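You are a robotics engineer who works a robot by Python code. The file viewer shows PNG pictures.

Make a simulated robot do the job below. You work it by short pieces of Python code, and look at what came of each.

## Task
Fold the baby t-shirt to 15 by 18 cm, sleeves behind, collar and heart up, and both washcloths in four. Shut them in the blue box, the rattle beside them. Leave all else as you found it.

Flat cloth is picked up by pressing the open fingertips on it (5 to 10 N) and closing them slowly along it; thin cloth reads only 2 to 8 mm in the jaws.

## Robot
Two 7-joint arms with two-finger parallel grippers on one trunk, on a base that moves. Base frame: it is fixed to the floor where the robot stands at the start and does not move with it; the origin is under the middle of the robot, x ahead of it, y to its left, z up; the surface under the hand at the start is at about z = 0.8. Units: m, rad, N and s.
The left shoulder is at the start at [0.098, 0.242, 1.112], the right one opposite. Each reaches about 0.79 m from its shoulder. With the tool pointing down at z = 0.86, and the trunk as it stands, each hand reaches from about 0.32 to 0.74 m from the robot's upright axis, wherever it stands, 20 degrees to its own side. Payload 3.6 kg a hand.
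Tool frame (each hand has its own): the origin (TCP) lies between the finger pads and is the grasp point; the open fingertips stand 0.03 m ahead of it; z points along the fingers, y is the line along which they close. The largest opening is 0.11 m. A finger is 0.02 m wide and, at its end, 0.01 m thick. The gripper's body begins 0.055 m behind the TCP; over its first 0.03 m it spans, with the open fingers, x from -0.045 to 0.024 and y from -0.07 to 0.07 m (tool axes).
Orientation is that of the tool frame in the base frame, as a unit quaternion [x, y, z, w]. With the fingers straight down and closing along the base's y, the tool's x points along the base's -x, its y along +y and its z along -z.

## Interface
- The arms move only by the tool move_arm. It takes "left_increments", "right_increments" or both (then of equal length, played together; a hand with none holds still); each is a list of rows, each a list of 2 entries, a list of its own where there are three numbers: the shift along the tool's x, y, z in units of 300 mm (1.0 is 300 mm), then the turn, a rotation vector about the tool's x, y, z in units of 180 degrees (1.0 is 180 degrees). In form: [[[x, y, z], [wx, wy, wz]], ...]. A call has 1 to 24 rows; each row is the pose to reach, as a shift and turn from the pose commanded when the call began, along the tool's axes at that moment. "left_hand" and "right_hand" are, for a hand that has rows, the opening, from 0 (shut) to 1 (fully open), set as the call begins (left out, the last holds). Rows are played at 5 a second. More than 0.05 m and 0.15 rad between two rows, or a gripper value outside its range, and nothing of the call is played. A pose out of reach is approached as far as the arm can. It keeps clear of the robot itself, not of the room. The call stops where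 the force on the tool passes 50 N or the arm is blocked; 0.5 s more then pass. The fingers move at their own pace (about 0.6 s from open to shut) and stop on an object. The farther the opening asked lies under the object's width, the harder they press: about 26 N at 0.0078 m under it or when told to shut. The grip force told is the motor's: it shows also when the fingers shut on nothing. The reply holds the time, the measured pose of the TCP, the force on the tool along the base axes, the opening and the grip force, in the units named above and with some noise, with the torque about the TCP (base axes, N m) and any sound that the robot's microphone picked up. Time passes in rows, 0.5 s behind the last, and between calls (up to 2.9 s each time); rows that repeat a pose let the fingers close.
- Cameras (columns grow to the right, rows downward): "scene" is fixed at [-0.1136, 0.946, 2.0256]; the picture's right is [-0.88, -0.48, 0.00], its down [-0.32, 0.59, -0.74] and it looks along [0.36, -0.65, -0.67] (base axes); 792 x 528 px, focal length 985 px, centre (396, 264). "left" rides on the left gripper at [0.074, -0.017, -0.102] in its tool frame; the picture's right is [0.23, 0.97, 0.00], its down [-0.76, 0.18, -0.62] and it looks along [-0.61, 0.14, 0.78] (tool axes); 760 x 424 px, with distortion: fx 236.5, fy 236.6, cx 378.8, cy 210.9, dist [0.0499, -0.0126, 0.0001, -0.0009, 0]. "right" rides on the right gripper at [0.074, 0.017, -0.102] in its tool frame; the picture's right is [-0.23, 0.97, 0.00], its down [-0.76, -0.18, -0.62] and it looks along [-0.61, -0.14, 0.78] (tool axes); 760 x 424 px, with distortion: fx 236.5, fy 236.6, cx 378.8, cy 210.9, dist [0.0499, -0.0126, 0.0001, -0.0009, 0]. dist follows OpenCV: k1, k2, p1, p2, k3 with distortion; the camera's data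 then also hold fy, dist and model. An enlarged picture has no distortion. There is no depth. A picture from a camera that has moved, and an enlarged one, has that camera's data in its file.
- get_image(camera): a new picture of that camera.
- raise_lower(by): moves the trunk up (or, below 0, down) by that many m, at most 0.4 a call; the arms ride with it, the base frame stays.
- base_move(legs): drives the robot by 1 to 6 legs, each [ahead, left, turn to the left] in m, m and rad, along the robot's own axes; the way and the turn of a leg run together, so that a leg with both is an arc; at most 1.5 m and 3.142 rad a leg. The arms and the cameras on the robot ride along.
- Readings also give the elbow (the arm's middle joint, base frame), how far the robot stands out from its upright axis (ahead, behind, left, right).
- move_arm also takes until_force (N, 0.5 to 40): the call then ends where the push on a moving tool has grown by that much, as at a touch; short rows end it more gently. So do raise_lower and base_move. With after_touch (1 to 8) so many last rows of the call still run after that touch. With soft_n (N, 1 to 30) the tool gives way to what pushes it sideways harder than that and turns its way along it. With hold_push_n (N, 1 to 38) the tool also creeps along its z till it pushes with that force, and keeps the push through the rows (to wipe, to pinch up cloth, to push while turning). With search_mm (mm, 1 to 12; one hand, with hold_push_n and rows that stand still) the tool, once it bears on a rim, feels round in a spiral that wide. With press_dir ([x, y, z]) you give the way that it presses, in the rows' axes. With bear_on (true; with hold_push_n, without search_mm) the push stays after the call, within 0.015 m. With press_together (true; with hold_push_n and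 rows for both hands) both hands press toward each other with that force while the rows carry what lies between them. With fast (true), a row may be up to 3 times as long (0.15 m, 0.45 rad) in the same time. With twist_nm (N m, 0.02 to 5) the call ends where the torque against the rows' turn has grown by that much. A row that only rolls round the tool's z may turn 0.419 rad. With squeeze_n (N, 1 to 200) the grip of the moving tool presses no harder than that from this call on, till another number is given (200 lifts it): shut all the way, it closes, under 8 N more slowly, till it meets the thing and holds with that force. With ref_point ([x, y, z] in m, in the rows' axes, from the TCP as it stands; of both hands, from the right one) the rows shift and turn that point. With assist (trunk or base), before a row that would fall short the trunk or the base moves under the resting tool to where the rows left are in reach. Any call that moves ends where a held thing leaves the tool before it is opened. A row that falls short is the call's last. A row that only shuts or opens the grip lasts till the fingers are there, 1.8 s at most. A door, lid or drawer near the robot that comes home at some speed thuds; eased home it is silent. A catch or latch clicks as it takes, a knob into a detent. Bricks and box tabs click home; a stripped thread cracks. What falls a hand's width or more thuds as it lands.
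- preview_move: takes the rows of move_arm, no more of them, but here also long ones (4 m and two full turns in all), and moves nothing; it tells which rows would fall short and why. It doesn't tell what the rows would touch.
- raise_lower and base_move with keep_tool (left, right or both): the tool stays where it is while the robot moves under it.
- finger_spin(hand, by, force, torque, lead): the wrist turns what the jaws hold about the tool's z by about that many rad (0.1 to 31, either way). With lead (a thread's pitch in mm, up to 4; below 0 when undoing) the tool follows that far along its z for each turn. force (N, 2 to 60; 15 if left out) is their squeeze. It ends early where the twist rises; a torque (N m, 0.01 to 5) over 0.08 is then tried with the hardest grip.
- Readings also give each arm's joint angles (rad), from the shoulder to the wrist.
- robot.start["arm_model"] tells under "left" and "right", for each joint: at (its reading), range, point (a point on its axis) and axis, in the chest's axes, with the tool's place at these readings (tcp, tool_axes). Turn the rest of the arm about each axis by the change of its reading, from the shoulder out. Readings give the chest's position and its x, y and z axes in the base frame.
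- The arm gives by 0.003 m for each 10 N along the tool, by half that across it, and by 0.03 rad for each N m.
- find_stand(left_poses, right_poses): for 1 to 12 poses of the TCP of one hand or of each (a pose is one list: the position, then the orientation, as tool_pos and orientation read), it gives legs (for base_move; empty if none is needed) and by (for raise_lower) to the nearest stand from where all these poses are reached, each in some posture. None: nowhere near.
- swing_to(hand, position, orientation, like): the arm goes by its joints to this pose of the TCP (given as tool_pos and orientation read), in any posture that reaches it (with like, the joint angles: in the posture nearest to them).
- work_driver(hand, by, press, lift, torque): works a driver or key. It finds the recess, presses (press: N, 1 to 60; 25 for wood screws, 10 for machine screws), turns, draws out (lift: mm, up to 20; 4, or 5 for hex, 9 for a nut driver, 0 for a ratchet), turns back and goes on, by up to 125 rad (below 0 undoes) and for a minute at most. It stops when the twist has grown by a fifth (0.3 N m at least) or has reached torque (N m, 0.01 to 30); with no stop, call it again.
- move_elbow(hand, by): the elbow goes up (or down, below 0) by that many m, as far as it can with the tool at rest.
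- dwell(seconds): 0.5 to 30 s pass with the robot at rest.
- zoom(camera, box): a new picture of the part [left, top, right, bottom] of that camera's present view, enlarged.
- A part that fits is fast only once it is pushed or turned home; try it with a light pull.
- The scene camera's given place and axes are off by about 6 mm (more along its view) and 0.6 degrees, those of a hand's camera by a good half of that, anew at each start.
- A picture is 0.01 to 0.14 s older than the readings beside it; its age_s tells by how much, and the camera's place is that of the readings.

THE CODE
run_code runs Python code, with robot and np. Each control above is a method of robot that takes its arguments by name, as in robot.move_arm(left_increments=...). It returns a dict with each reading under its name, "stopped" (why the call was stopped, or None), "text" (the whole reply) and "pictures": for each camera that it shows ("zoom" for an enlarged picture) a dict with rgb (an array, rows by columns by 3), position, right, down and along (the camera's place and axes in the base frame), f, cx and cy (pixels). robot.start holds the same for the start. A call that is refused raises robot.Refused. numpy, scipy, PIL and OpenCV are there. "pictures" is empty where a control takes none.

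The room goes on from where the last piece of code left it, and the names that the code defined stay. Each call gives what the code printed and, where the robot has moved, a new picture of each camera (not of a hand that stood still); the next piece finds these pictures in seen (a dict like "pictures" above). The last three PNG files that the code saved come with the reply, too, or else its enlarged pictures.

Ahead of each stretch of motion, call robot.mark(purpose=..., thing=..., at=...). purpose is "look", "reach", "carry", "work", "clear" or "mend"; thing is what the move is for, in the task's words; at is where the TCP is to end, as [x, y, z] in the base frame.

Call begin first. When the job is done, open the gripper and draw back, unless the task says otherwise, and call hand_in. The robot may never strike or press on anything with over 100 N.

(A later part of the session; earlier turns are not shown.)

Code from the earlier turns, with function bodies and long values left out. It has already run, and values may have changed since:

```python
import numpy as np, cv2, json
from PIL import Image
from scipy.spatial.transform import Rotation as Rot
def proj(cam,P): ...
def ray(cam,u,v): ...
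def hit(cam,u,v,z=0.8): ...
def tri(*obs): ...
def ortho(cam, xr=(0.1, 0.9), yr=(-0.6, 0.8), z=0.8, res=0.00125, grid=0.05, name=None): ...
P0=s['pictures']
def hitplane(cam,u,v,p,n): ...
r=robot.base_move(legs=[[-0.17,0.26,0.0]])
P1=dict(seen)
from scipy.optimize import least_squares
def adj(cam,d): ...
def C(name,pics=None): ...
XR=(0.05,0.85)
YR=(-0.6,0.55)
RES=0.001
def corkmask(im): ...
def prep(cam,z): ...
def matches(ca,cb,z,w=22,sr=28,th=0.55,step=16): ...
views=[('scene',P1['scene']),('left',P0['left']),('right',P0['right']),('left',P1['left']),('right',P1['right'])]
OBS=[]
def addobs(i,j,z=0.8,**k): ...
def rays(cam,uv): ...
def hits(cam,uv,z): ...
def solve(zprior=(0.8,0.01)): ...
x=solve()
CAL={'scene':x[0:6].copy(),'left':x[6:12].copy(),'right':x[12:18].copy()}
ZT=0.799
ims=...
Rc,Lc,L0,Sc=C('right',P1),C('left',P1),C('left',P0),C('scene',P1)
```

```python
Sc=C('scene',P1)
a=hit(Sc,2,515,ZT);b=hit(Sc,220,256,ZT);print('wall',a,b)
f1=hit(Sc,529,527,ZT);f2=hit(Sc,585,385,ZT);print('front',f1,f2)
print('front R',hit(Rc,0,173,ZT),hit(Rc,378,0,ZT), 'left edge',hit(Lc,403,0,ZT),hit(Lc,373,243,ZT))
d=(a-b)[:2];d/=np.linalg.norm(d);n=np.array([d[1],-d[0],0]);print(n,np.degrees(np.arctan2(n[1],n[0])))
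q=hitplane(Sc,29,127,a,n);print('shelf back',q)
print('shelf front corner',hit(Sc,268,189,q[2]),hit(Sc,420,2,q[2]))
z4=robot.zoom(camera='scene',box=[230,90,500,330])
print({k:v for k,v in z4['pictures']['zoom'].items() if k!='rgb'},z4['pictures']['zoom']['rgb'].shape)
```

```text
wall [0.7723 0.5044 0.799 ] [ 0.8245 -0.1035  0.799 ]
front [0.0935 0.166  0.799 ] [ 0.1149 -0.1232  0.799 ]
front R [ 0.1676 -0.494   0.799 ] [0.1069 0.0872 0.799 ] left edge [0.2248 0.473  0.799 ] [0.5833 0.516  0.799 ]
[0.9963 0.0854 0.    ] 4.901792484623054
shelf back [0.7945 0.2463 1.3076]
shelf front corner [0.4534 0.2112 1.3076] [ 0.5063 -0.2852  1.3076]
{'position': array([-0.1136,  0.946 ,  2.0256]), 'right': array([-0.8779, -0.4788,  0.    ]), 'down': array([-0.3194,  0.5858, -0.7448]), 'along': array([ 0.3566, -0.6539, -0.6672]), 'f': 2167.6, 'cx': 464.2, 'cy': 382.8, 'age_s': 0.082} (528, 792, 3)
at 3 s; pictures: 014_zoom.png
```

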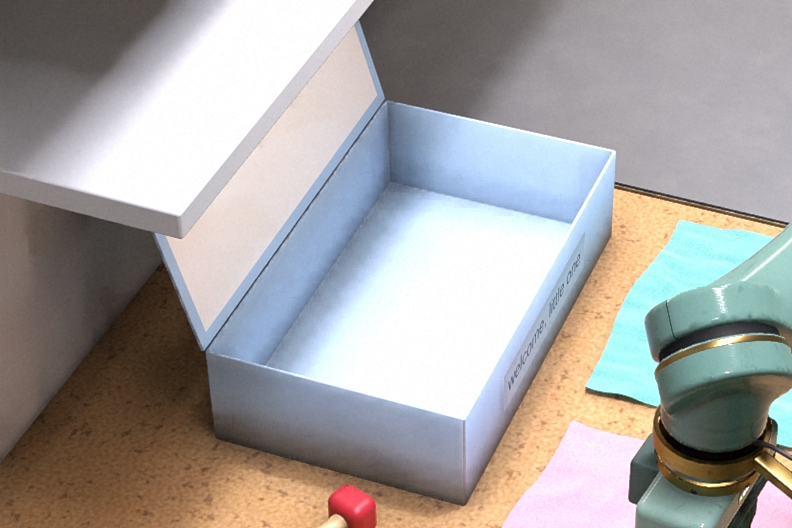

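```python
Zs=adj(z4['pictures']['zoom'],CAL['scene'])
def vert_height(cam,u,v,p):
    r=ray(cam,u,v);t=((p-cam['position'])[:2]@r[:2])/(r[:2]@r[:2]);return cam['position']+t*r
for nme,b_,t_ in [('FL',(466,505),(465,419)),('BL',(217,436),(207,351)),('FR',(611,235),(615,151))]:
    p=hit(Zs,*b_,ZT);print(nme,p,vert_height(Zs,*t_,p))
for t_ in [(465,419),(207,351),(615,151),(386,100)]: print(hit(Zs,*t_,0.894))
ST=dict(r)
def upd(r):
    global ST
    for k,v in r.items():
        if k not in('pictures',): ST[k]=v
    return r
def pose(h): return np.array(ST[h+'_tool_pos'],float),Rot.from_quat(ST[h+'_orientation'])
def down(yaw,tilt=0,tdir=0):
    # tool x points along azimuth yaw (deg); fingers lean by tilt (deg) toward azimuth tdir
    a=np.radians(yaw);xx=np.array([np.cos(a),np.sin(a),0]);zz=np.array([0,0,-1.]);R0=Rot.from_matrix(np.stack([xx,np.cross(zz,xx),zz],1))
    t=np.radians(tdir);ax=np.array([np.sin(t),-np.cos(t),0])
    return Rot.from_rotvec(ax*np.radians(tilt))*R0
def torows(h,path,start=None):
    p0,R0=start or pose(h);out=[]
    for p,Rr in path:
        out.append([list(map(float,R0.inv().apply(np.array(p)-p0)/0.3)),list(map(float,(R0.inv()*Rr).as_rotvec()/np.pi))])
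    return out
from scipy.spatial.transform import Slerp
from scipy.interpolate import PchipInterpolator,CubicSpline
def spline(keys,n,ease=True):
    P=np.array([k[0] for k in keys],float);Rs=Rot.concatenate([k[1] for k in keys])
    seg=np.maximum(np.linalg.norm(np.diff(P,axis=0),axis=1)/0.05,(Rs[:-1].inv()*Rs[1:]).magnitude()/0.15)+1e-6
    t=np.r_[0,np.cumsum(seg)];t/=t[-1]
    u=np.arange(1,n+1)/n
    if ease: u=u-0.35*np.sin(2*np.pi*u)/(2*np.pi)
    u=np.clip(u,0,1)
    return list(zip(PchipInterpolator(t,P)(u),Slerp(t,Rs)(u)))
def okpath(h,path,lim=0.045):
    q=[pose(h)]+list(path)
    return all(np.linalg.norm(np.array(a[0])-b[0])<lim and (a[1].inv()*b[1]).magnitude()<0.143 for a,b in zip(q[:-1],q[1:]))
def brief(r):
    print('t',r.get('clock'),'stopped',r['stopped'])
    for h in('left','right'):
        print(' ',h,np.array(ST[h+'_tool_pos']),np.array(ST[h+'_orientation']),'F',ST[h+'_wrist_force'],'gap',ST[h+'_finger_gap'],'grip',ST[h+'_grasp_force'],'elb',ST[h+'_elbow'],'q',ST[h+'_joint angles'])
    known=('clock','left_','right_','trunk','robot x','stands','chest')
    for l in r['text'].split('\n'):
        if not l.startswith(known): print('  >',l)
def plan(left=None,right=None,n=None,lim=0.045,ease=True):
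    keys={h:[pose(h)]+list(k) for h,k in(('left',left),('right',right)) if k is not None}
    for m in range(n or 2,80):
        paths={h:spline(k,m,ease) for h,k in keys.items()}
        if all(okpath(h,p,lim) for h,p in paths.items()): return paths
    raise Exception('no plan')
def preview(paths):
    n=len(next(iter(paths.values())));idx=np.unique(np.linspace(0,n-1,min(n,24)).round().astype(int))
    r=robot.preview_move(**{h+'_increments':torows(h,[p[i] for i in idx]) for h,p in paths.items()});print(n,r['text']);return r
LOG=[]
def play(paths,lh=None,rh=None,quiet=False,**kw):
    n=len(next(iter(paths.values())));k=int(np.ceil(n/24));cuts=np.linspace(0,n,k+1).round().astype(int)
    for a,b in zip(cuts[:-1],cuts[1:]):
        args={h+'_increments':torows(h,p[a:b]) for h,p in paths.items()}
        if lh is not None: args['left_hand']=lh/0.11
        if rh is not None: args['right_hand']=rh/0.11
        r=upd(robot.move_arm(**args,**kw));LOG.append(r)
        if not quiet or r['stopped']: brief(r)
        if r['stopped']: break
    return r
es=np.array([0.067,0.998,0]);eu=np.array([0.998,-0.067,0]);O=np.array([0.3555,0.083,0])
def sh(u,s_,z): return O+u*eu+s_*es+np.array([0,0,z])
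for nme,p in [('ns top',(0.1445,0.192)),('ns bot',(0.1976,0.2622)),('n armpit',(0.2293,0.2439)),('n hem',(0.2455,0.448)),('f hem',(0.513,0.429)),('fs top',(0.577,0.1626))]:
    d=np.array([*p,0])-O;print(nme,d@eu,d@es)
gl=sh(-0.108,0.335,0.86);gr=sh(-0.178,0.122,0.86);print(gl,gr)
pp=plan(left=[(gl,down(86))],right=[(gr,down(86))]);preview(pp)
```

```text
FL [ 0.4551 -0.1115  0.799 ] [ 0.4556 -0.1112  0.8921]
BL [ 0.6721 -0.0859  0.799 ] [ 0.6725 -0.0855  0.8916]
FR [ 0.5005 -0.476   0.799 ] [ 0.5009 -0.4758  0.8927]
[ 0.4546 -0.1094  0.894 ]
[ 0.6709 -0.0834  0.894 ]
[ 0.5002 -0.4742  0.894 ]
[ 0.7163 -0.448   0.894 ]
ns top -0.217881 0.09464499999999999
ns bot -0.16959059999999998 0.16826229999999998
n armpit -0.13672789999999996 0.1521228
n hem -0.134235 0.3569
f hem 0.134003 0.35586049999999997
fs top 0.21572379999999997 0.09428129999999998
[0.2702 0.4246 0.86  ] [0.186  0.2167 0.86  ]
16 every row is in reach
at 3 s; pictures: scene
```

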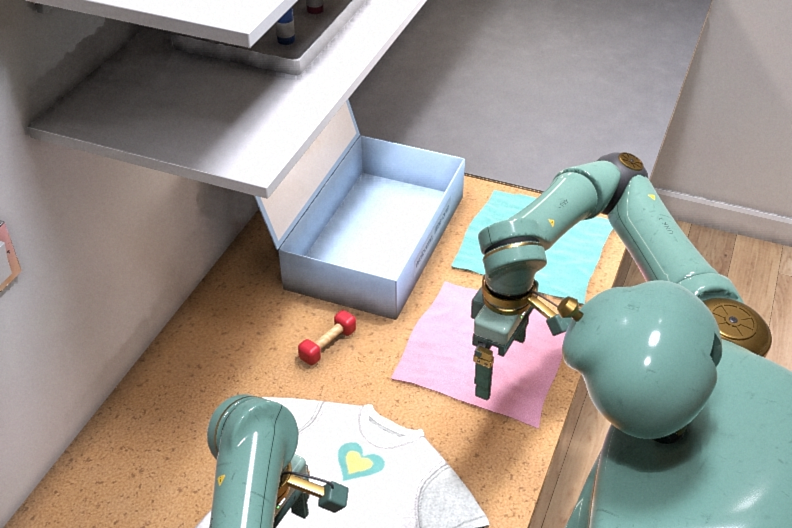

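```python
gl=sh(-0.108,0.335,0.847);gr=sh(-0.180,0.102,0.847)
robot.mark(purpose='reach',thing='baby t-shirt',at=list(gr))
pp=plan(left=[(gl+[0,0.004,0.035],down(90)),(gl,down(86.2))],right=[(gr+[0,-0.012,0.035],down(90)),(gr,down(86.2))])
r=play(pp,lh=0.042,rh=0.042)
```

```text
t 6.3 stopped None
  left [0.2698 0.4248 0.8467] [0.73  0.683 0.001 0.   ] F [0.2, 0.1, 0.1] gap 0.0419 grip 0.1 elb [0.153, 0.686, 0.987] q [1.229, 0.726, -1.164, 2.091, 2.005, -2.227, 0.405]
  right [0.1818 0.1979 0.8475] [0.731 0.683 0.    0.002] F [0.1, 0.0, 0.0] gap 0.0423 grip 0.0 elb [0.2091, -0.0891, 1.0191] q [1.47, 0.431, -1.538, 2.225, -2.56, 2.054, -0.428]
  > left joints allow a turn about the tool's z of: [3.665, -2.793]
  > right joints allow a turn about the tool's z of: [3.665, -2.967]
at 6 s; pictures: scene, right, left
```

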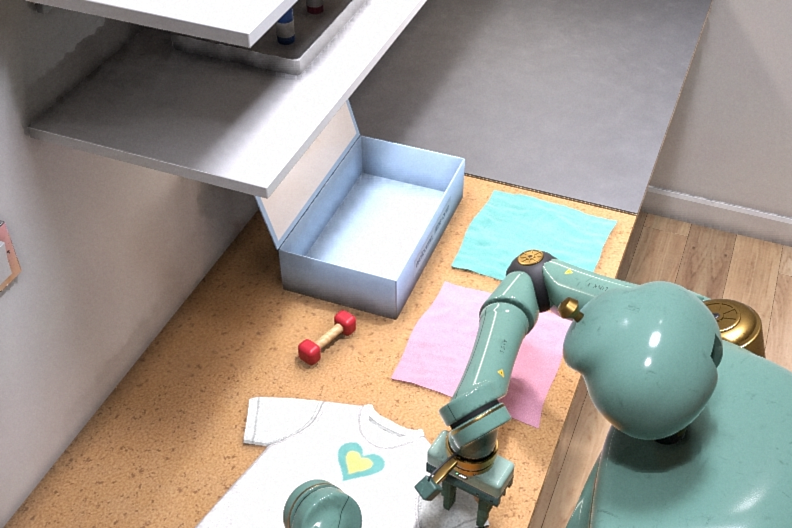

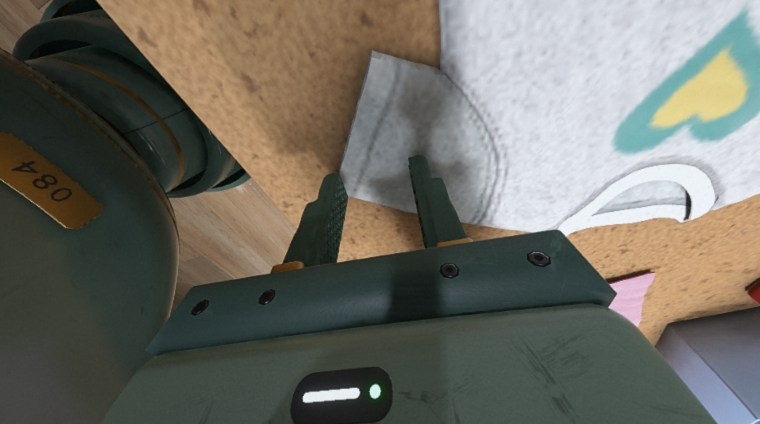

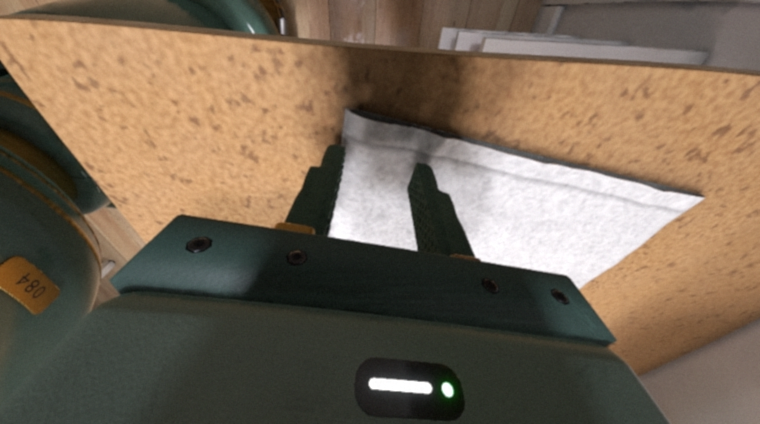

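```python
def zoomed(name,box):
    z=robot.zoom(camera=name,box=box)['pictures']['zoom'];return adj(z,CAL[name])
def drawtips(cam,h,z=None,gap=None,im=None):
    im=np.ascontiguousarray(cam['rgb'].copy()) if im is None else im
    p,Rr=pose(h);g=(gap or ST[h+'_finger_gap'])/2
    for sg in(-1,1):
        q=p+Rr.apply(np.array([[-0.01,sg*g,0.03],[0.01,sg*g,0.03],[0.01,sg*(g+0.01),0.03],[-0.01,sg*(g+0.01),0.03]]))
        cv2.polylines(im,[proj(cam,q).round().astype(np.int32)],True,(0,255,0),1)
        if z is not None:
            q[:,2]=z;cv2.polylines(im,[proj(cam,q).round().astype(np.int32)],True,(255,0,0),1)
    return im
zl=zoomed('left',[270,90,510,224]);zr=zoomed('right',[270,100,510,234])
Image.fromarray(np.vstack([drawtips(zl,'left',0.803),drawtips(zr,'right',0.803)])).save('a.png')
```

```text
at 6 s; pictures: a.png
```

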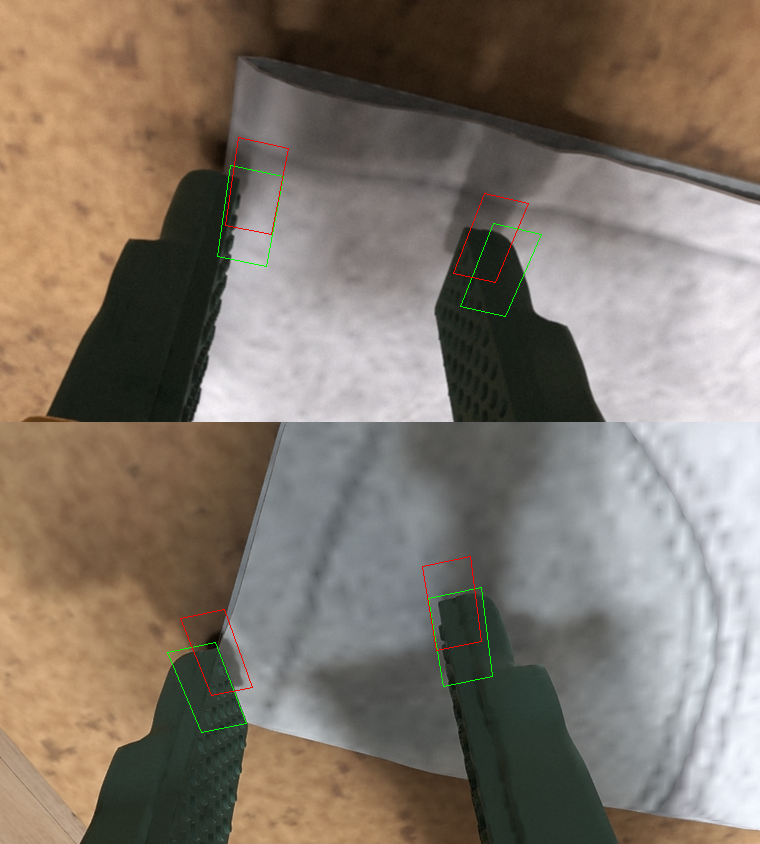

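```python
def still(h,n): return [[[0,0,0],[0,0,0]]]*n
def press(hs,f=7,n=8,shift=None,**kw):
    args={}
    for h in hs:
        d=np.zeros(3) if not shift or h not in shift else pose(h)[1].inv().apply(shift[h])/0.3
        args[h+'_increments']=[[list(map(float,d)),[0,0,0]]]*n
    r=upd(robot.move_arm(**args,hold_push_n=f,**kw));brief(r);return r
robot.mark(purpose='reach',thing='baby t-shirt',at=[0.184,0.198,0.832])
r=press(['left','right'],7,8,shift={'left':[0.003,0,0],'right':[0.002,0.001,0]})
```

```text
t 8.3 stopped None
  left [0.2725 0.4249 0.8293] [0.73  0.683 0.001 0.   ] F [0.1, 0.4, 2.4] gap 0.0419 grip 0.1 elb [0.1491, 0.6831, 0.9759] q [1.178, 0.714, -1.155, 2.061, 1.936, -2.201, 0.358]
  right [0.1836 0.1985 0.8318] [0.73  0.683 0.    0.001] F [0.0, -0.8, 6.7] gap 0.0423 grip 0.0 elb [0.206, -0.0899, 1.011] q [1.442, 0.433, -1.562, 2.199, -2.583, 2.019, -0.431]
  > left joints allow a turn about the tool's z of: [3.665, -2.793]
  > right joints allow a turn about the tool's z of: [3.665, -2.967]
at 8 s; pictures: scene, right, left
```

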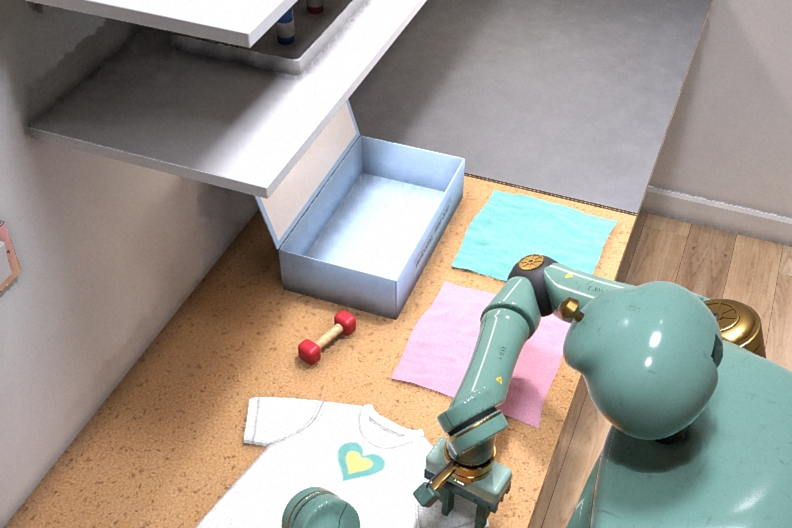

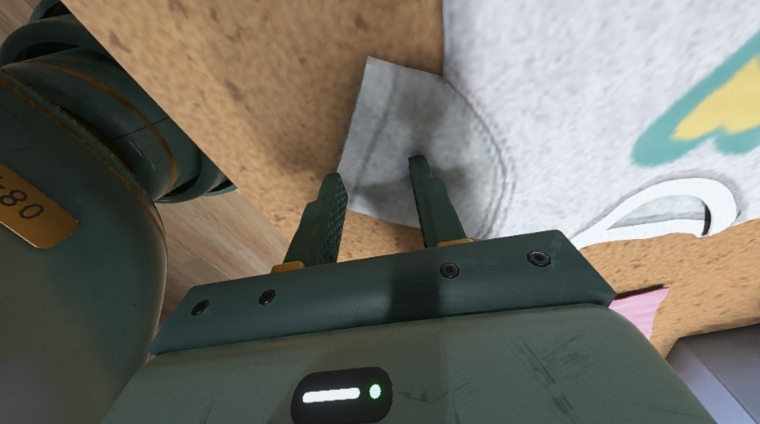

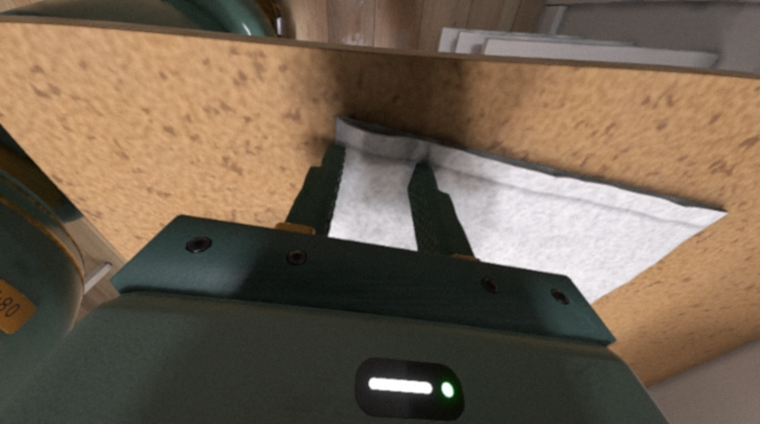

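```python
r=press(['left'],7,4)
r=press(['left','right'],7,10,left_hand=0.0,right_hand=0.0,squeeze_n=7.5)
zl=zoomed('left',[270,90,510,224]);zr=zoomed('right',[270,100,510,234])
Image.fromarray(np.vstack([zl['rgb'],zr['rgb']])).save('a.png')
```

```text
t 9.2 stopped None
  left [0.2725 0.425  0.8289] [0.73  0.683 0.002 0.002] F [-0.6, -0.3, 6.3] gap 0.0419 grip 0.0 elb [0.1481, 0.683, 0.9748] q [1.176, 0.716, -1.155, 2.063, 1.932, -2.197, 0.354]
  right [0.1836 0.1985 0.8318] [ 0.73   0.683 -0.001 -0.001] F [0.4, -0.7, 6.8] gap 0.0421 grip 0.1 elb [0.2059, -0.0899, 1.0101] q [1.44, 0.433, -1.56, 2.197, -2.58, 2.018, -0.433]
  > left joints allow a turn about the tool's z of: [3.665, -2.793]
t 14.3 stopped None
  left [0.2726 0.4249 0.8291] [0.73  0.683 0.002 0.002] F [0.1, 0.0, 6.0] gap 0.0056 grip 5.5 elb [0.149, 0.683, 0.976] q [1.182, 0.717, -1.159, 2.063, 1.93, -2.192, 0.354]
  right [0.1834 0.199  0.8317] [ 0.731  0.683 -0.001 -0.001] F [-0.5, -0.8, 7.3] gap 0.0042 grip 9.3 elb [0.2058, -0.0888, 1.0101] q [1.442, 0.431, -1.562, 2.197, -2.578, 2.016, -0.429]
  > left joints allow a turn about the tool's z of: [3.665, -2.793]
  > right joints allow a turn about the tool's z of: [3.665, -2.967]
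at 14 s; pictures: scene, right, left, a.png
```

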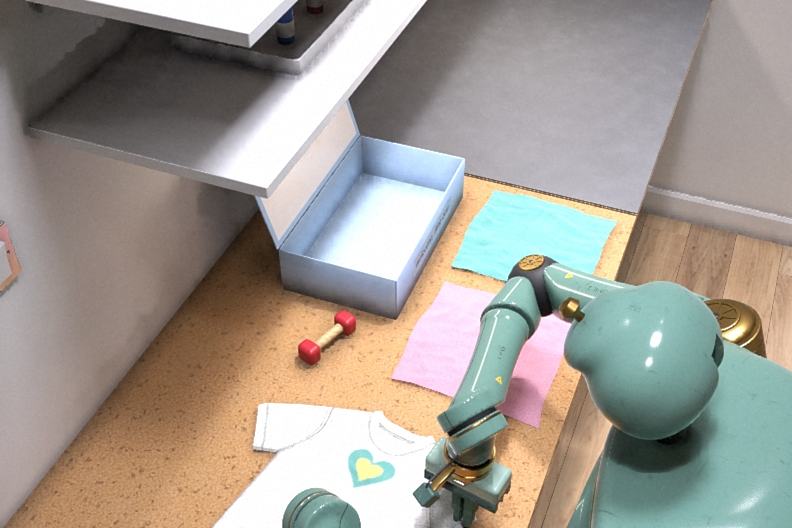

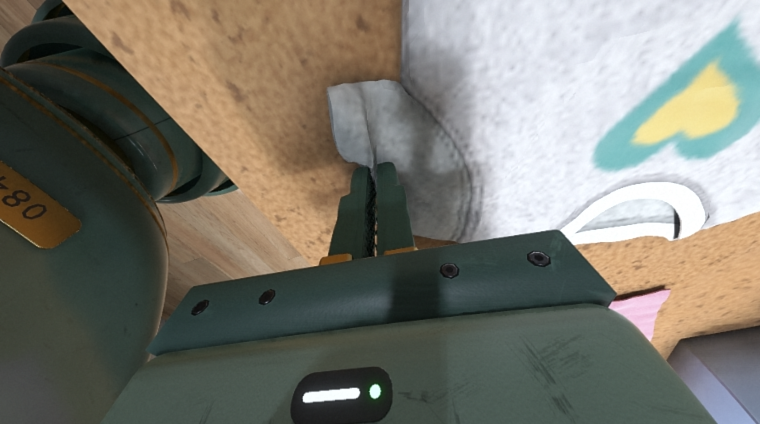

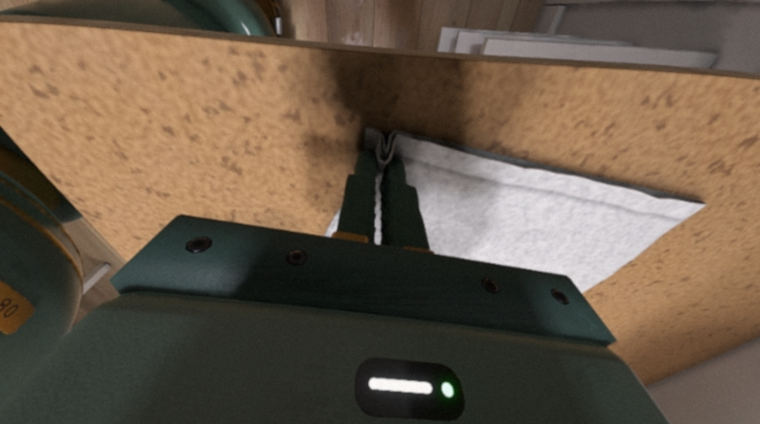

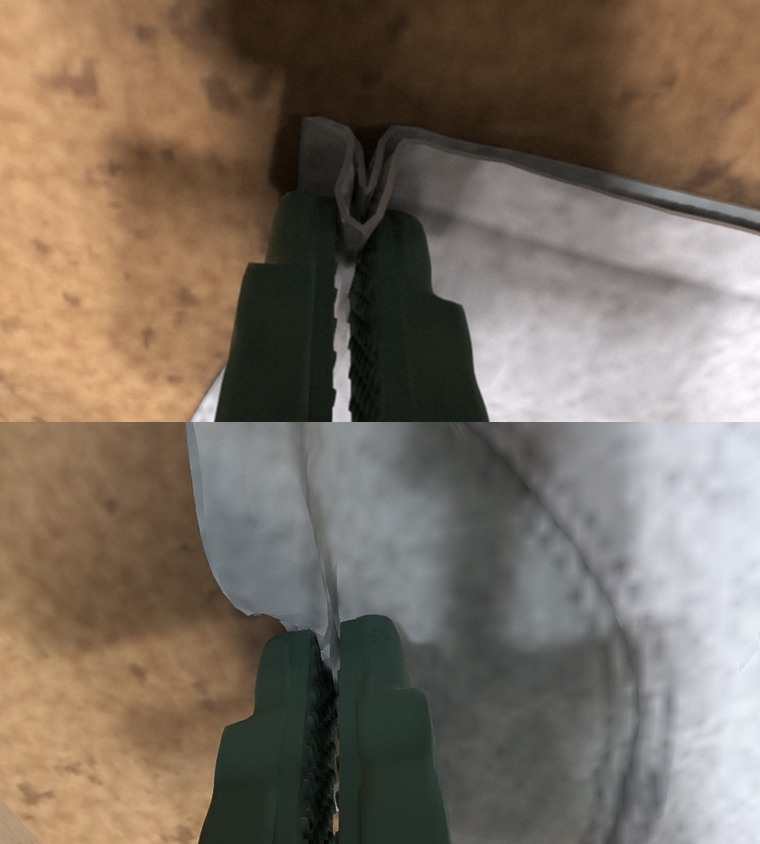

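```python
def sync(left=None,right=None,step=0.03,ease=0.35,n=None):
    keys={h:[pose(h)]+list(k) for h,k in(('left',left),('right',right)) if k is not None}
    segs=[]
    for h,k in keys.items():
        P=np.array([a[0] for a in k],float);Rs=Rot.concatenate([a[1] for a in k])
        segs.append(np.maximum(np.linalg.norm(np.diff(P,axis=0),axis=1)/step,(Rs[:-1].inv()*Rs[1:]).magnitude()/0.14))
    t=np.r_[0,np.cumsum(np.max(segs,0)+1e-6)];T=t[-1];t/=T
    for m in range(n or max(2,int(T)),150):
        u=np.arange(1,m+1)/m;u=np.clip(u-ease*np.sin(2*np.pi*u)/(2*np.pi),0,1)
        paths={h:list(zip(PchipInterpolator(t,np.array([a[0] for a in k],float))(u),Slerp(t,Rot.concatenate([a[1] for a in k]))(u))) for h,k in keys.items()}
        if all(okpath(h,p,step) for h,p in paths.items()): return paths
def tip(x,y,hh,Rr): return (np.array([x,y,0.80+hh])-Rr.apply([0,0,0.03]),Rr)
kr=[tip(0.185,0.197,0.04,down(86.5)),tip(0.185,0.192,0.11,down(87)),tip(0.18,0.183,0.22,down(88)),tip(0.175,0.175,0.33,down(89.5)),tip(0.17,0.173,0.40,down(90))]
kl=[tip(0.262,0.424,0.012,down(86.5)),tip(0.238,0.420,0.052,down(87)),tip(0.205,0.413,0.15,down(88)),tip(0.183,0.406,0.257,down(89.5)),tip(0.17,0.404,0.327,down(90))]
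pp=sync(kl,kr,step=0.032);preview(pp)
# wrist height check from the earlier picture
for hh in (0.18,0.22,0.25,0.28): print(hh,proj(Sc,[0.1977,0.0647,1.0167+hh]))
```

```text
17 left hand would fall short: row 15, 16, 17 (row 15: joint 5 at its end (1 is at the shoulder); short by 0.015 m and 0.0 rad; another posture of the arm reaches the last pose; with assist the robot looks for a place from which the rows are in reach)
0.18 [510.611  253.9723]
0.22 [513.0515 229.6801]
0.25 [514.9539 210.743 ]
0.28 [516.9218 191.1553]
at 14 s; pictures: scene
```

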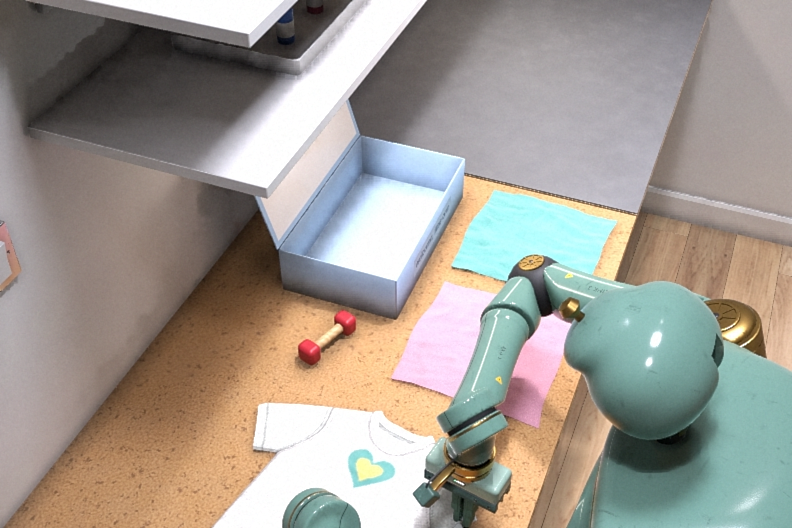

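```python
def liftkeys(T):
    kr=[tip(0.185,0.197,0.04,down(86.5)),tip(0.185,0.192,0.11,down(87,T*0.2)),tip(0.18,0.183,0.22,down(88,T*0.55)),tip(0.18,0.175,0.33,down(89.5,T*0.85)),tip(0.18,0.173,0.40,down(90,T))]
    kl=[tip(0.262,0.424,0.012,down(86.5)),tip(0.238,0.420,0.052,down(87,T*0.2)),tip(0.205,0.413,0.15,down(88,T*0.55)),tip(0.188,0.406,0.257,down(89.5,T*0.85)),tip(0.18,0.404,0.327,down(90,T))]
    return kl,kr
def laykeys(T):
    pts=[(0.225,0.365,85),(0.29,0.30,78),(0.38,0.205,68),(0.475,0.11,48),(0.53,0.045,25)]
    kr=[tip(x_,0.173,h_,down(90,T)) for x_,h_,a_ in pts]
    kl=[tip(x_-0.073*np.cos(np.radians(a_)),0.404,h_-0.073*np.sin(np.radians(a_)),down(90,T)) for x_,h_,a_ in pts]
    return kl,kr
for T in(0,10,20,30,-15):
    kl,kr=liftkeys(T);l2,r2=laykeys(max(T,10))
    print(T);preview(sync(kl+l2,kr+r2,step=0.032))
```

```text
0
45 left hand would fall short: row 11 (row 11: joint 5 at its end (1 is at the shoulder); short by 0.035 m and 0.0 rad; another posture of the arm reaches the last pose; with assist the robot looks for a place from which the rows are in reach)
10
47 every row is in reach
20
47 every row is in reach
30
49 left hand would fall short: row 7, 8, 9, 10, 11 (row 7: joint 4 at its end (1 is at the shoulder); short by 0.01 m and 0.017 rad; another posture of the arm reaches the last pose; with assist the robot looks for a place from which the rows are in reach)
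-15
47 left hand would fall short: row 10, 11, 12 (row 10: joint 5 at its end (1 is at the shoulder); short by 0.051 m and 0.035 rad; another posture of the arm reaches the last pose; with assist the robot looks for a place from which the rows are in reach)
at 14 s; pictures: scene
```

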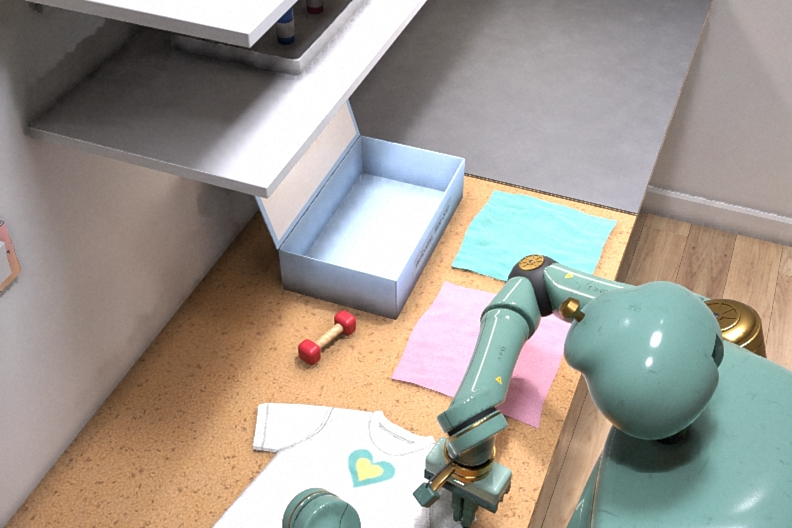

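```python
kl,kr=liftkeys(15)
robot.mark(purpose='work',thing='baby t-shirt',at=list(kr[-1][0]))
pp=sync(kl,kr,step=0.028)
rr=preview(pp)
if 'every row' in rr['text']:
    r=play(pp,lh=0,rh=0,squeeze_n=20)
```

```text
20 every row is in reach
t 18.8 stopped None
  left [0.1737 0.4048 1.1541] [0.702 0.701 0.089 0.092] F [0.1, -0.1, 0.5] gap 0.0036 grip 22.1 elb [0.12, 0.689, 1.2791] q [2.505, 0.744, -1.405, 2.253, 2.861, -2.112, 0.738]
  right [0.1715 0.1725 1.2259] [0.702 0.7   0.092 0.092] F [-0.2, 0.3, -0.2] gap 0.0035 grip 25.7 elb [0.155, -0.093, 1.3] q [2.442, 0.438, -1.169, 1.943, -1.983, 2.498, -0.874]
  > left joints allow a turn about the tool's z of: [3.665, -2.618]
  > right joints allow a turn about the tool's z of: [4.014, -2.094]
at 19 s; pictures: scene, right, left
```

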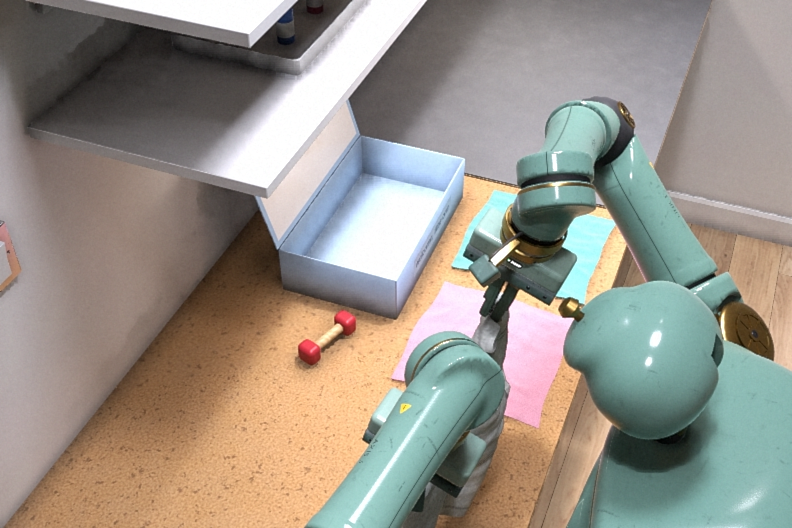

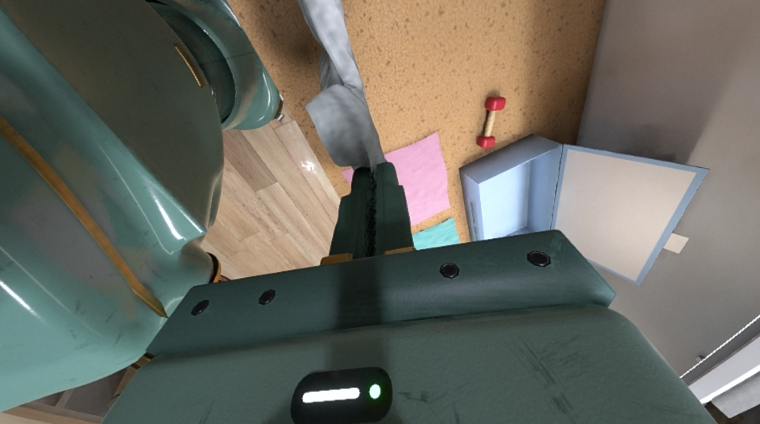

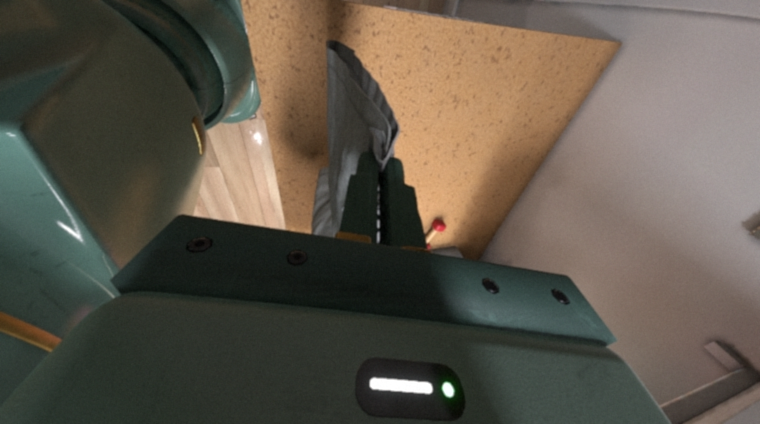

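```python
P2=dict(seen)
za=zoomed('scene',[350,290,620,528]);zb=zoomed('left',[220,10,540,250]);zc=zoomed('right',[440,90,740,300]);ZLID=zc
```

```text
at 20 s; pictures: 039_zoom.png, 040_zoom.png, 041_zoom.png
```

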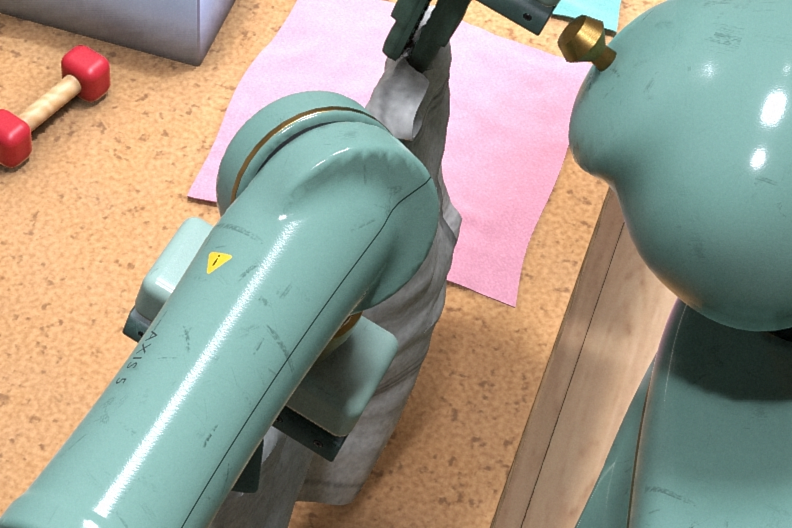

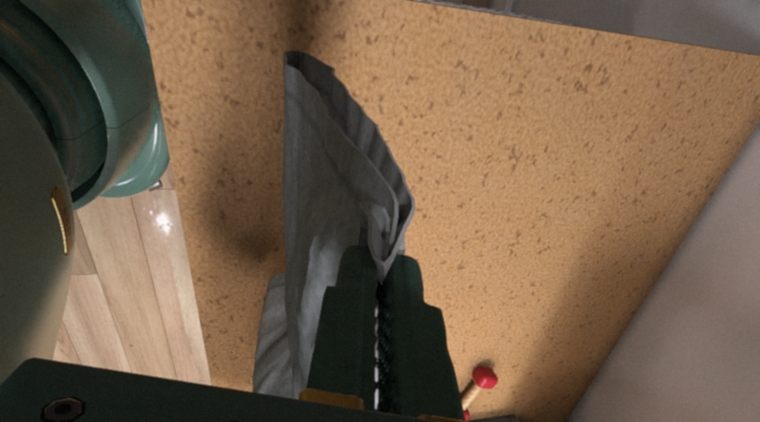

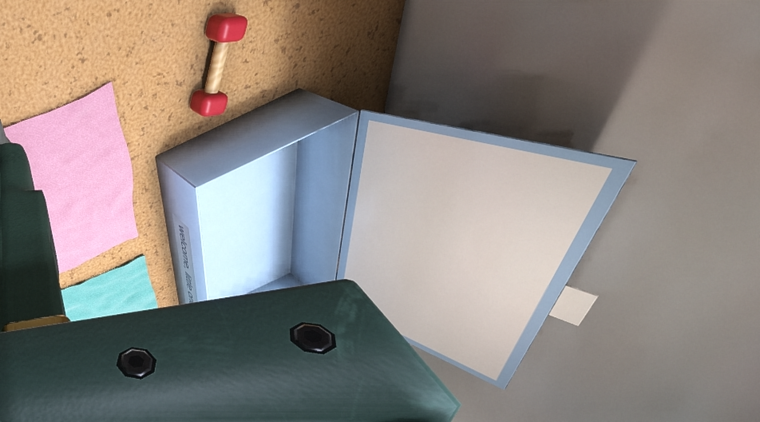

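```python
for uv in [(350,503),(300,500),(362,487)]:
    print(uv,[hitplane(za,*uv,np.array([xx,0,0]),np.array([1.,0,0])) for xx in (0.16,0.18,0.2)])
for uv in [(280,274),(268,282),(254,390)]:
    print(uv,[hit(zb,*uv,zz) for zz in (0.80,0.83,0.86)])
print(tri((za,345,503),(zb,282,274)),tri((za,300,500),(zb,282,274)))
print('hem low',hit(zb,290,55,0.90))
```

```text
(350, 503) [array([0.16  , 0.2506, 0.8907]), array([0.18  , 0.1996, 0.8082]), array([0.2   , 0.1487, 0.7258])]
(300, 500) [array([0.16  , 0.3252, 0.9933]), array([0.18  , 0.2796, 0.9184]), array([0.2   , 0.2341, 0.8434])]
(362, 487) [array([0.16  , 0.2328, 0.884 ]), array([0.18  , 0.1806, 0.801 ]), array([0.2   , 0.1283, 0.7181])]
(280, 274) [array([0.1828, 0.2059, 0.8   ]), array([0.179, 0.224, 0.83 ]), array([0.1752, 0.2421, 0.86  ])]
(268, 282) [array([0.1698, 0.1937, 0.8   ]), array([0.1668, 0.2126, 0.83  ]), array([0.1639, 0.2315, 0.86  ])]
(254, 390) [array([0.1624, 0.008 , 0.8   ]), array([0.16  , 0.0393, 0.83  ]), array([0.1576, 0.0706, 0.86  ])]
(array([0.185 , 0.2008, 0.7995]), array([0.0043, 0.0043])) (array([0.159 , 0.3263, 0.9974]), array([0.0012, 0.0012]))
hem low [0.1622 0.4357 0.9   ]
at 20 s; pictures: none, as the robot has not moved
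```

```python
pts=[(0.225,0.37,85),(0.29,0.30,78),(0.385,0.205,66),(0.482,0.112,46),(0.54,0.047,22)]
kr=[tip(x_,0.171,h_,down(90,15)) for x_,h_,a_ in pts]
kl=[tip(x_-0.073*np.cos(np.radians(a_)),0.405,h_-0.073*np.sin(np.radians(a_)),down(90,15)) for x_,h_,a_ in pts]
robot.mark(purpose='work',thing='baby t-shirt',at=list(kr[-1][0]))
pp=sync(kl,kr,step=0.03)
rr=preview(pp)
if 'every row' in rr['text']:
    r=play(pp)
```

```text
23 every row is in reach
t 25.6 stopped None
  left [0.4652 0.4062 0.8493] [0.701 0.701 0.096 0.091] F [0.4, -0.2, 0.4] gap 0.0036 grip 22.0 elb [0.215, 0.6141, 1.037] q [1.511, 0.471, -1.384, 1.396, 1.625, -1.714, -0.127]
  right [0.5335 0.173  0.8782] [0.7   0.701 0.095 0.093] F [-0.3, 0.2, 0.4] gap 0.0035 grip 26.1 elb [0.241, 0.0141, 1.0779] q [1.677, 0.094, -1.508, 0.784, -2.321, 1.571, -1.33]
  > left joints allow a turn about the tool's z of: [2.793, -3.142]
  > right joints allow a turn about the tool's z of: [4.538, -1.745]
at 26 s; pictures: scene, right, left
```

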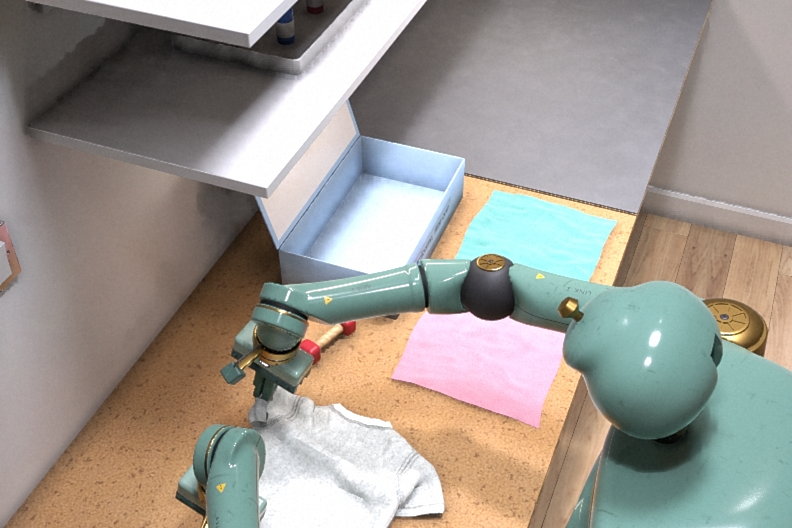

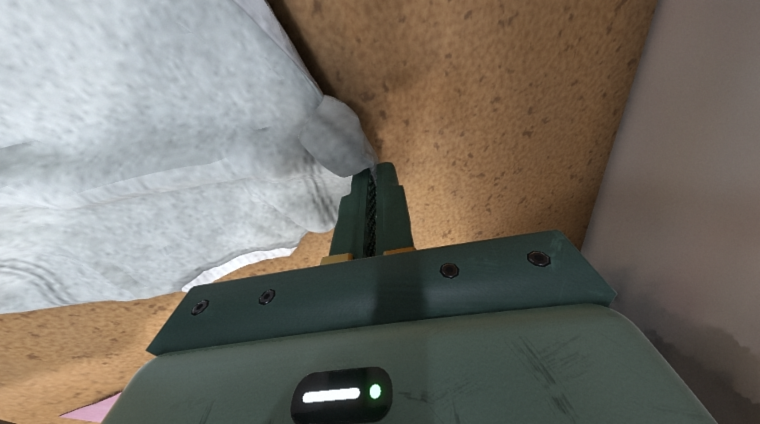

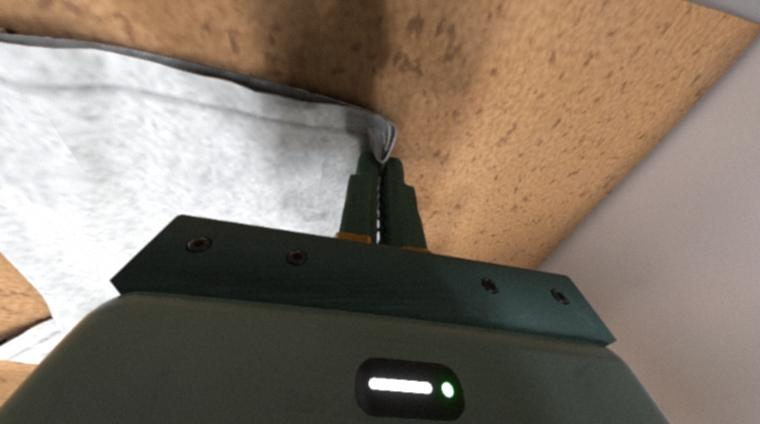

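```python
def tops(xr,yr,z=0.804,names=('scene','right','left'),res=0.001,pics=None,name='a.png'):
    ims=[ortho(C(n,pics),xr=xr,yr=yr,z=z,res=res) for n in names]
    Image.fromarray(np.hstack(ims)).save(name)
tops((0.12,0.62),(0.0,0.5))
za=zoomed('scene',[220,368,460,528])
Image.fromarray(za['rgb']).save('b.png')
```

```text
at 26 s; pictures: a.png, b.png
```

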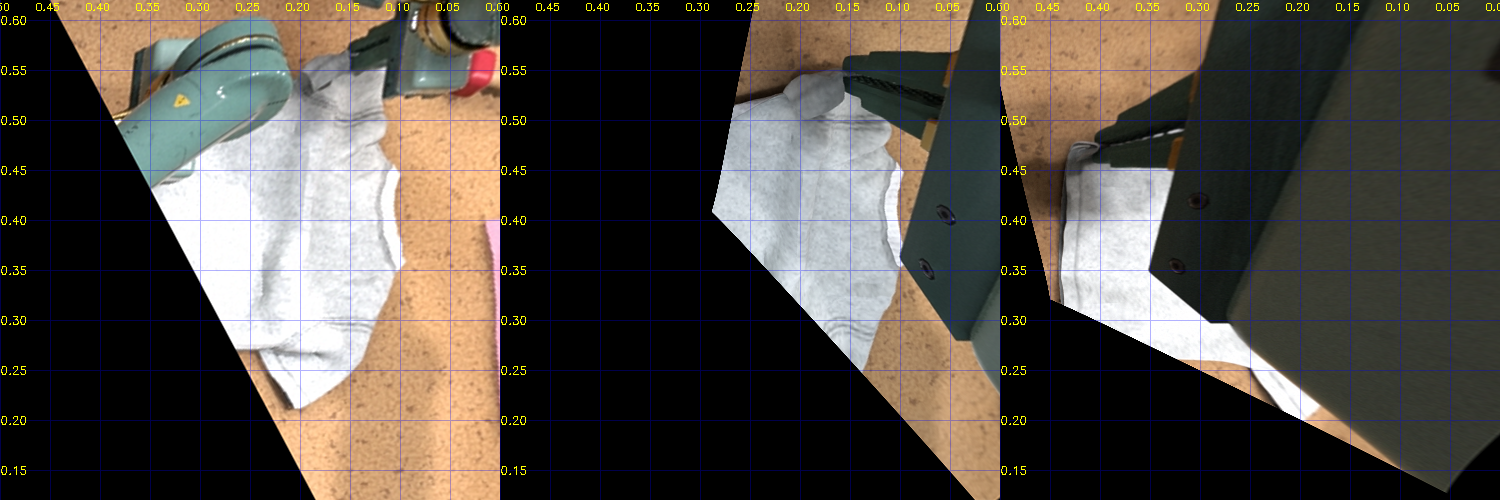

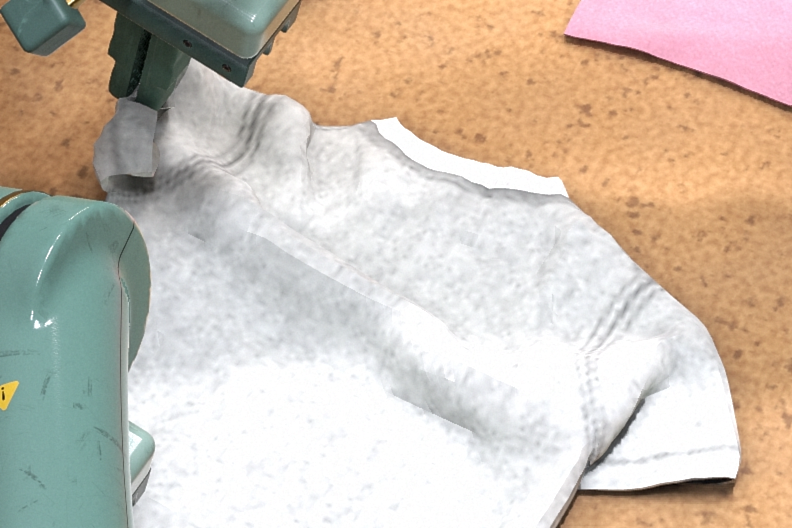

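```python
kr=[tip(0.515,0.175,0.075,down(90,14)),tip(0.47,0.179,0.088,down(90,12)),tip(0.42,0.182,0.065,down(90,10)),tip(0.390,0.183,0.022,down(90,8))]
kl=[tip(0.472,0.407,0.026,down(90,13)),tip(0.465,0.408,0.032,down(90,9)),tip(0.455,0.409,0.028,down(90,5)),tip(0.447,0.410,0.014,down(90,2))]
robot.mark(purpose='work',thing='baby t-shirt',at=list(kr[-1][0]))
pp=sync(kl,kr,step=0.025)
r=play(pp)
za=zoomed('scene',[220,368,460,528]);zl=zoomed('left',[220,50,500,224])
```

```text
t 28.6 stopped None
  left [0.445  0.4101 0.844 ] [0.708 0.706 0.011 0.012] F [-0.2, 0.0, 0.4] gap 0.0036 grip 21.9 elb [0.221, 0.602, 1.0429] q [1.534, 0.429, -1.391, 1.264, 1.902, -1.871, -0.154]
  right [0.3854 0.1816 0.852 ] [0.703 0.708 0.048 0.049] F [0.3, 0.0, 0.2] gap 0.0035 grip 26.1 elb [0.2249, -0.074, 1.0602] q [1.614, 0.379, -1.559, 1.571, -2.412, 1.772, -0.929]
  > left joints allow a turn about the tool's z of: [2.967, -3.316]
  > right joints allow a turn about the tool's z of: [4.189, -2.269]
at 29 s; pictures: scene, right, left, 047_zoom.png, 048_zoom.png
```

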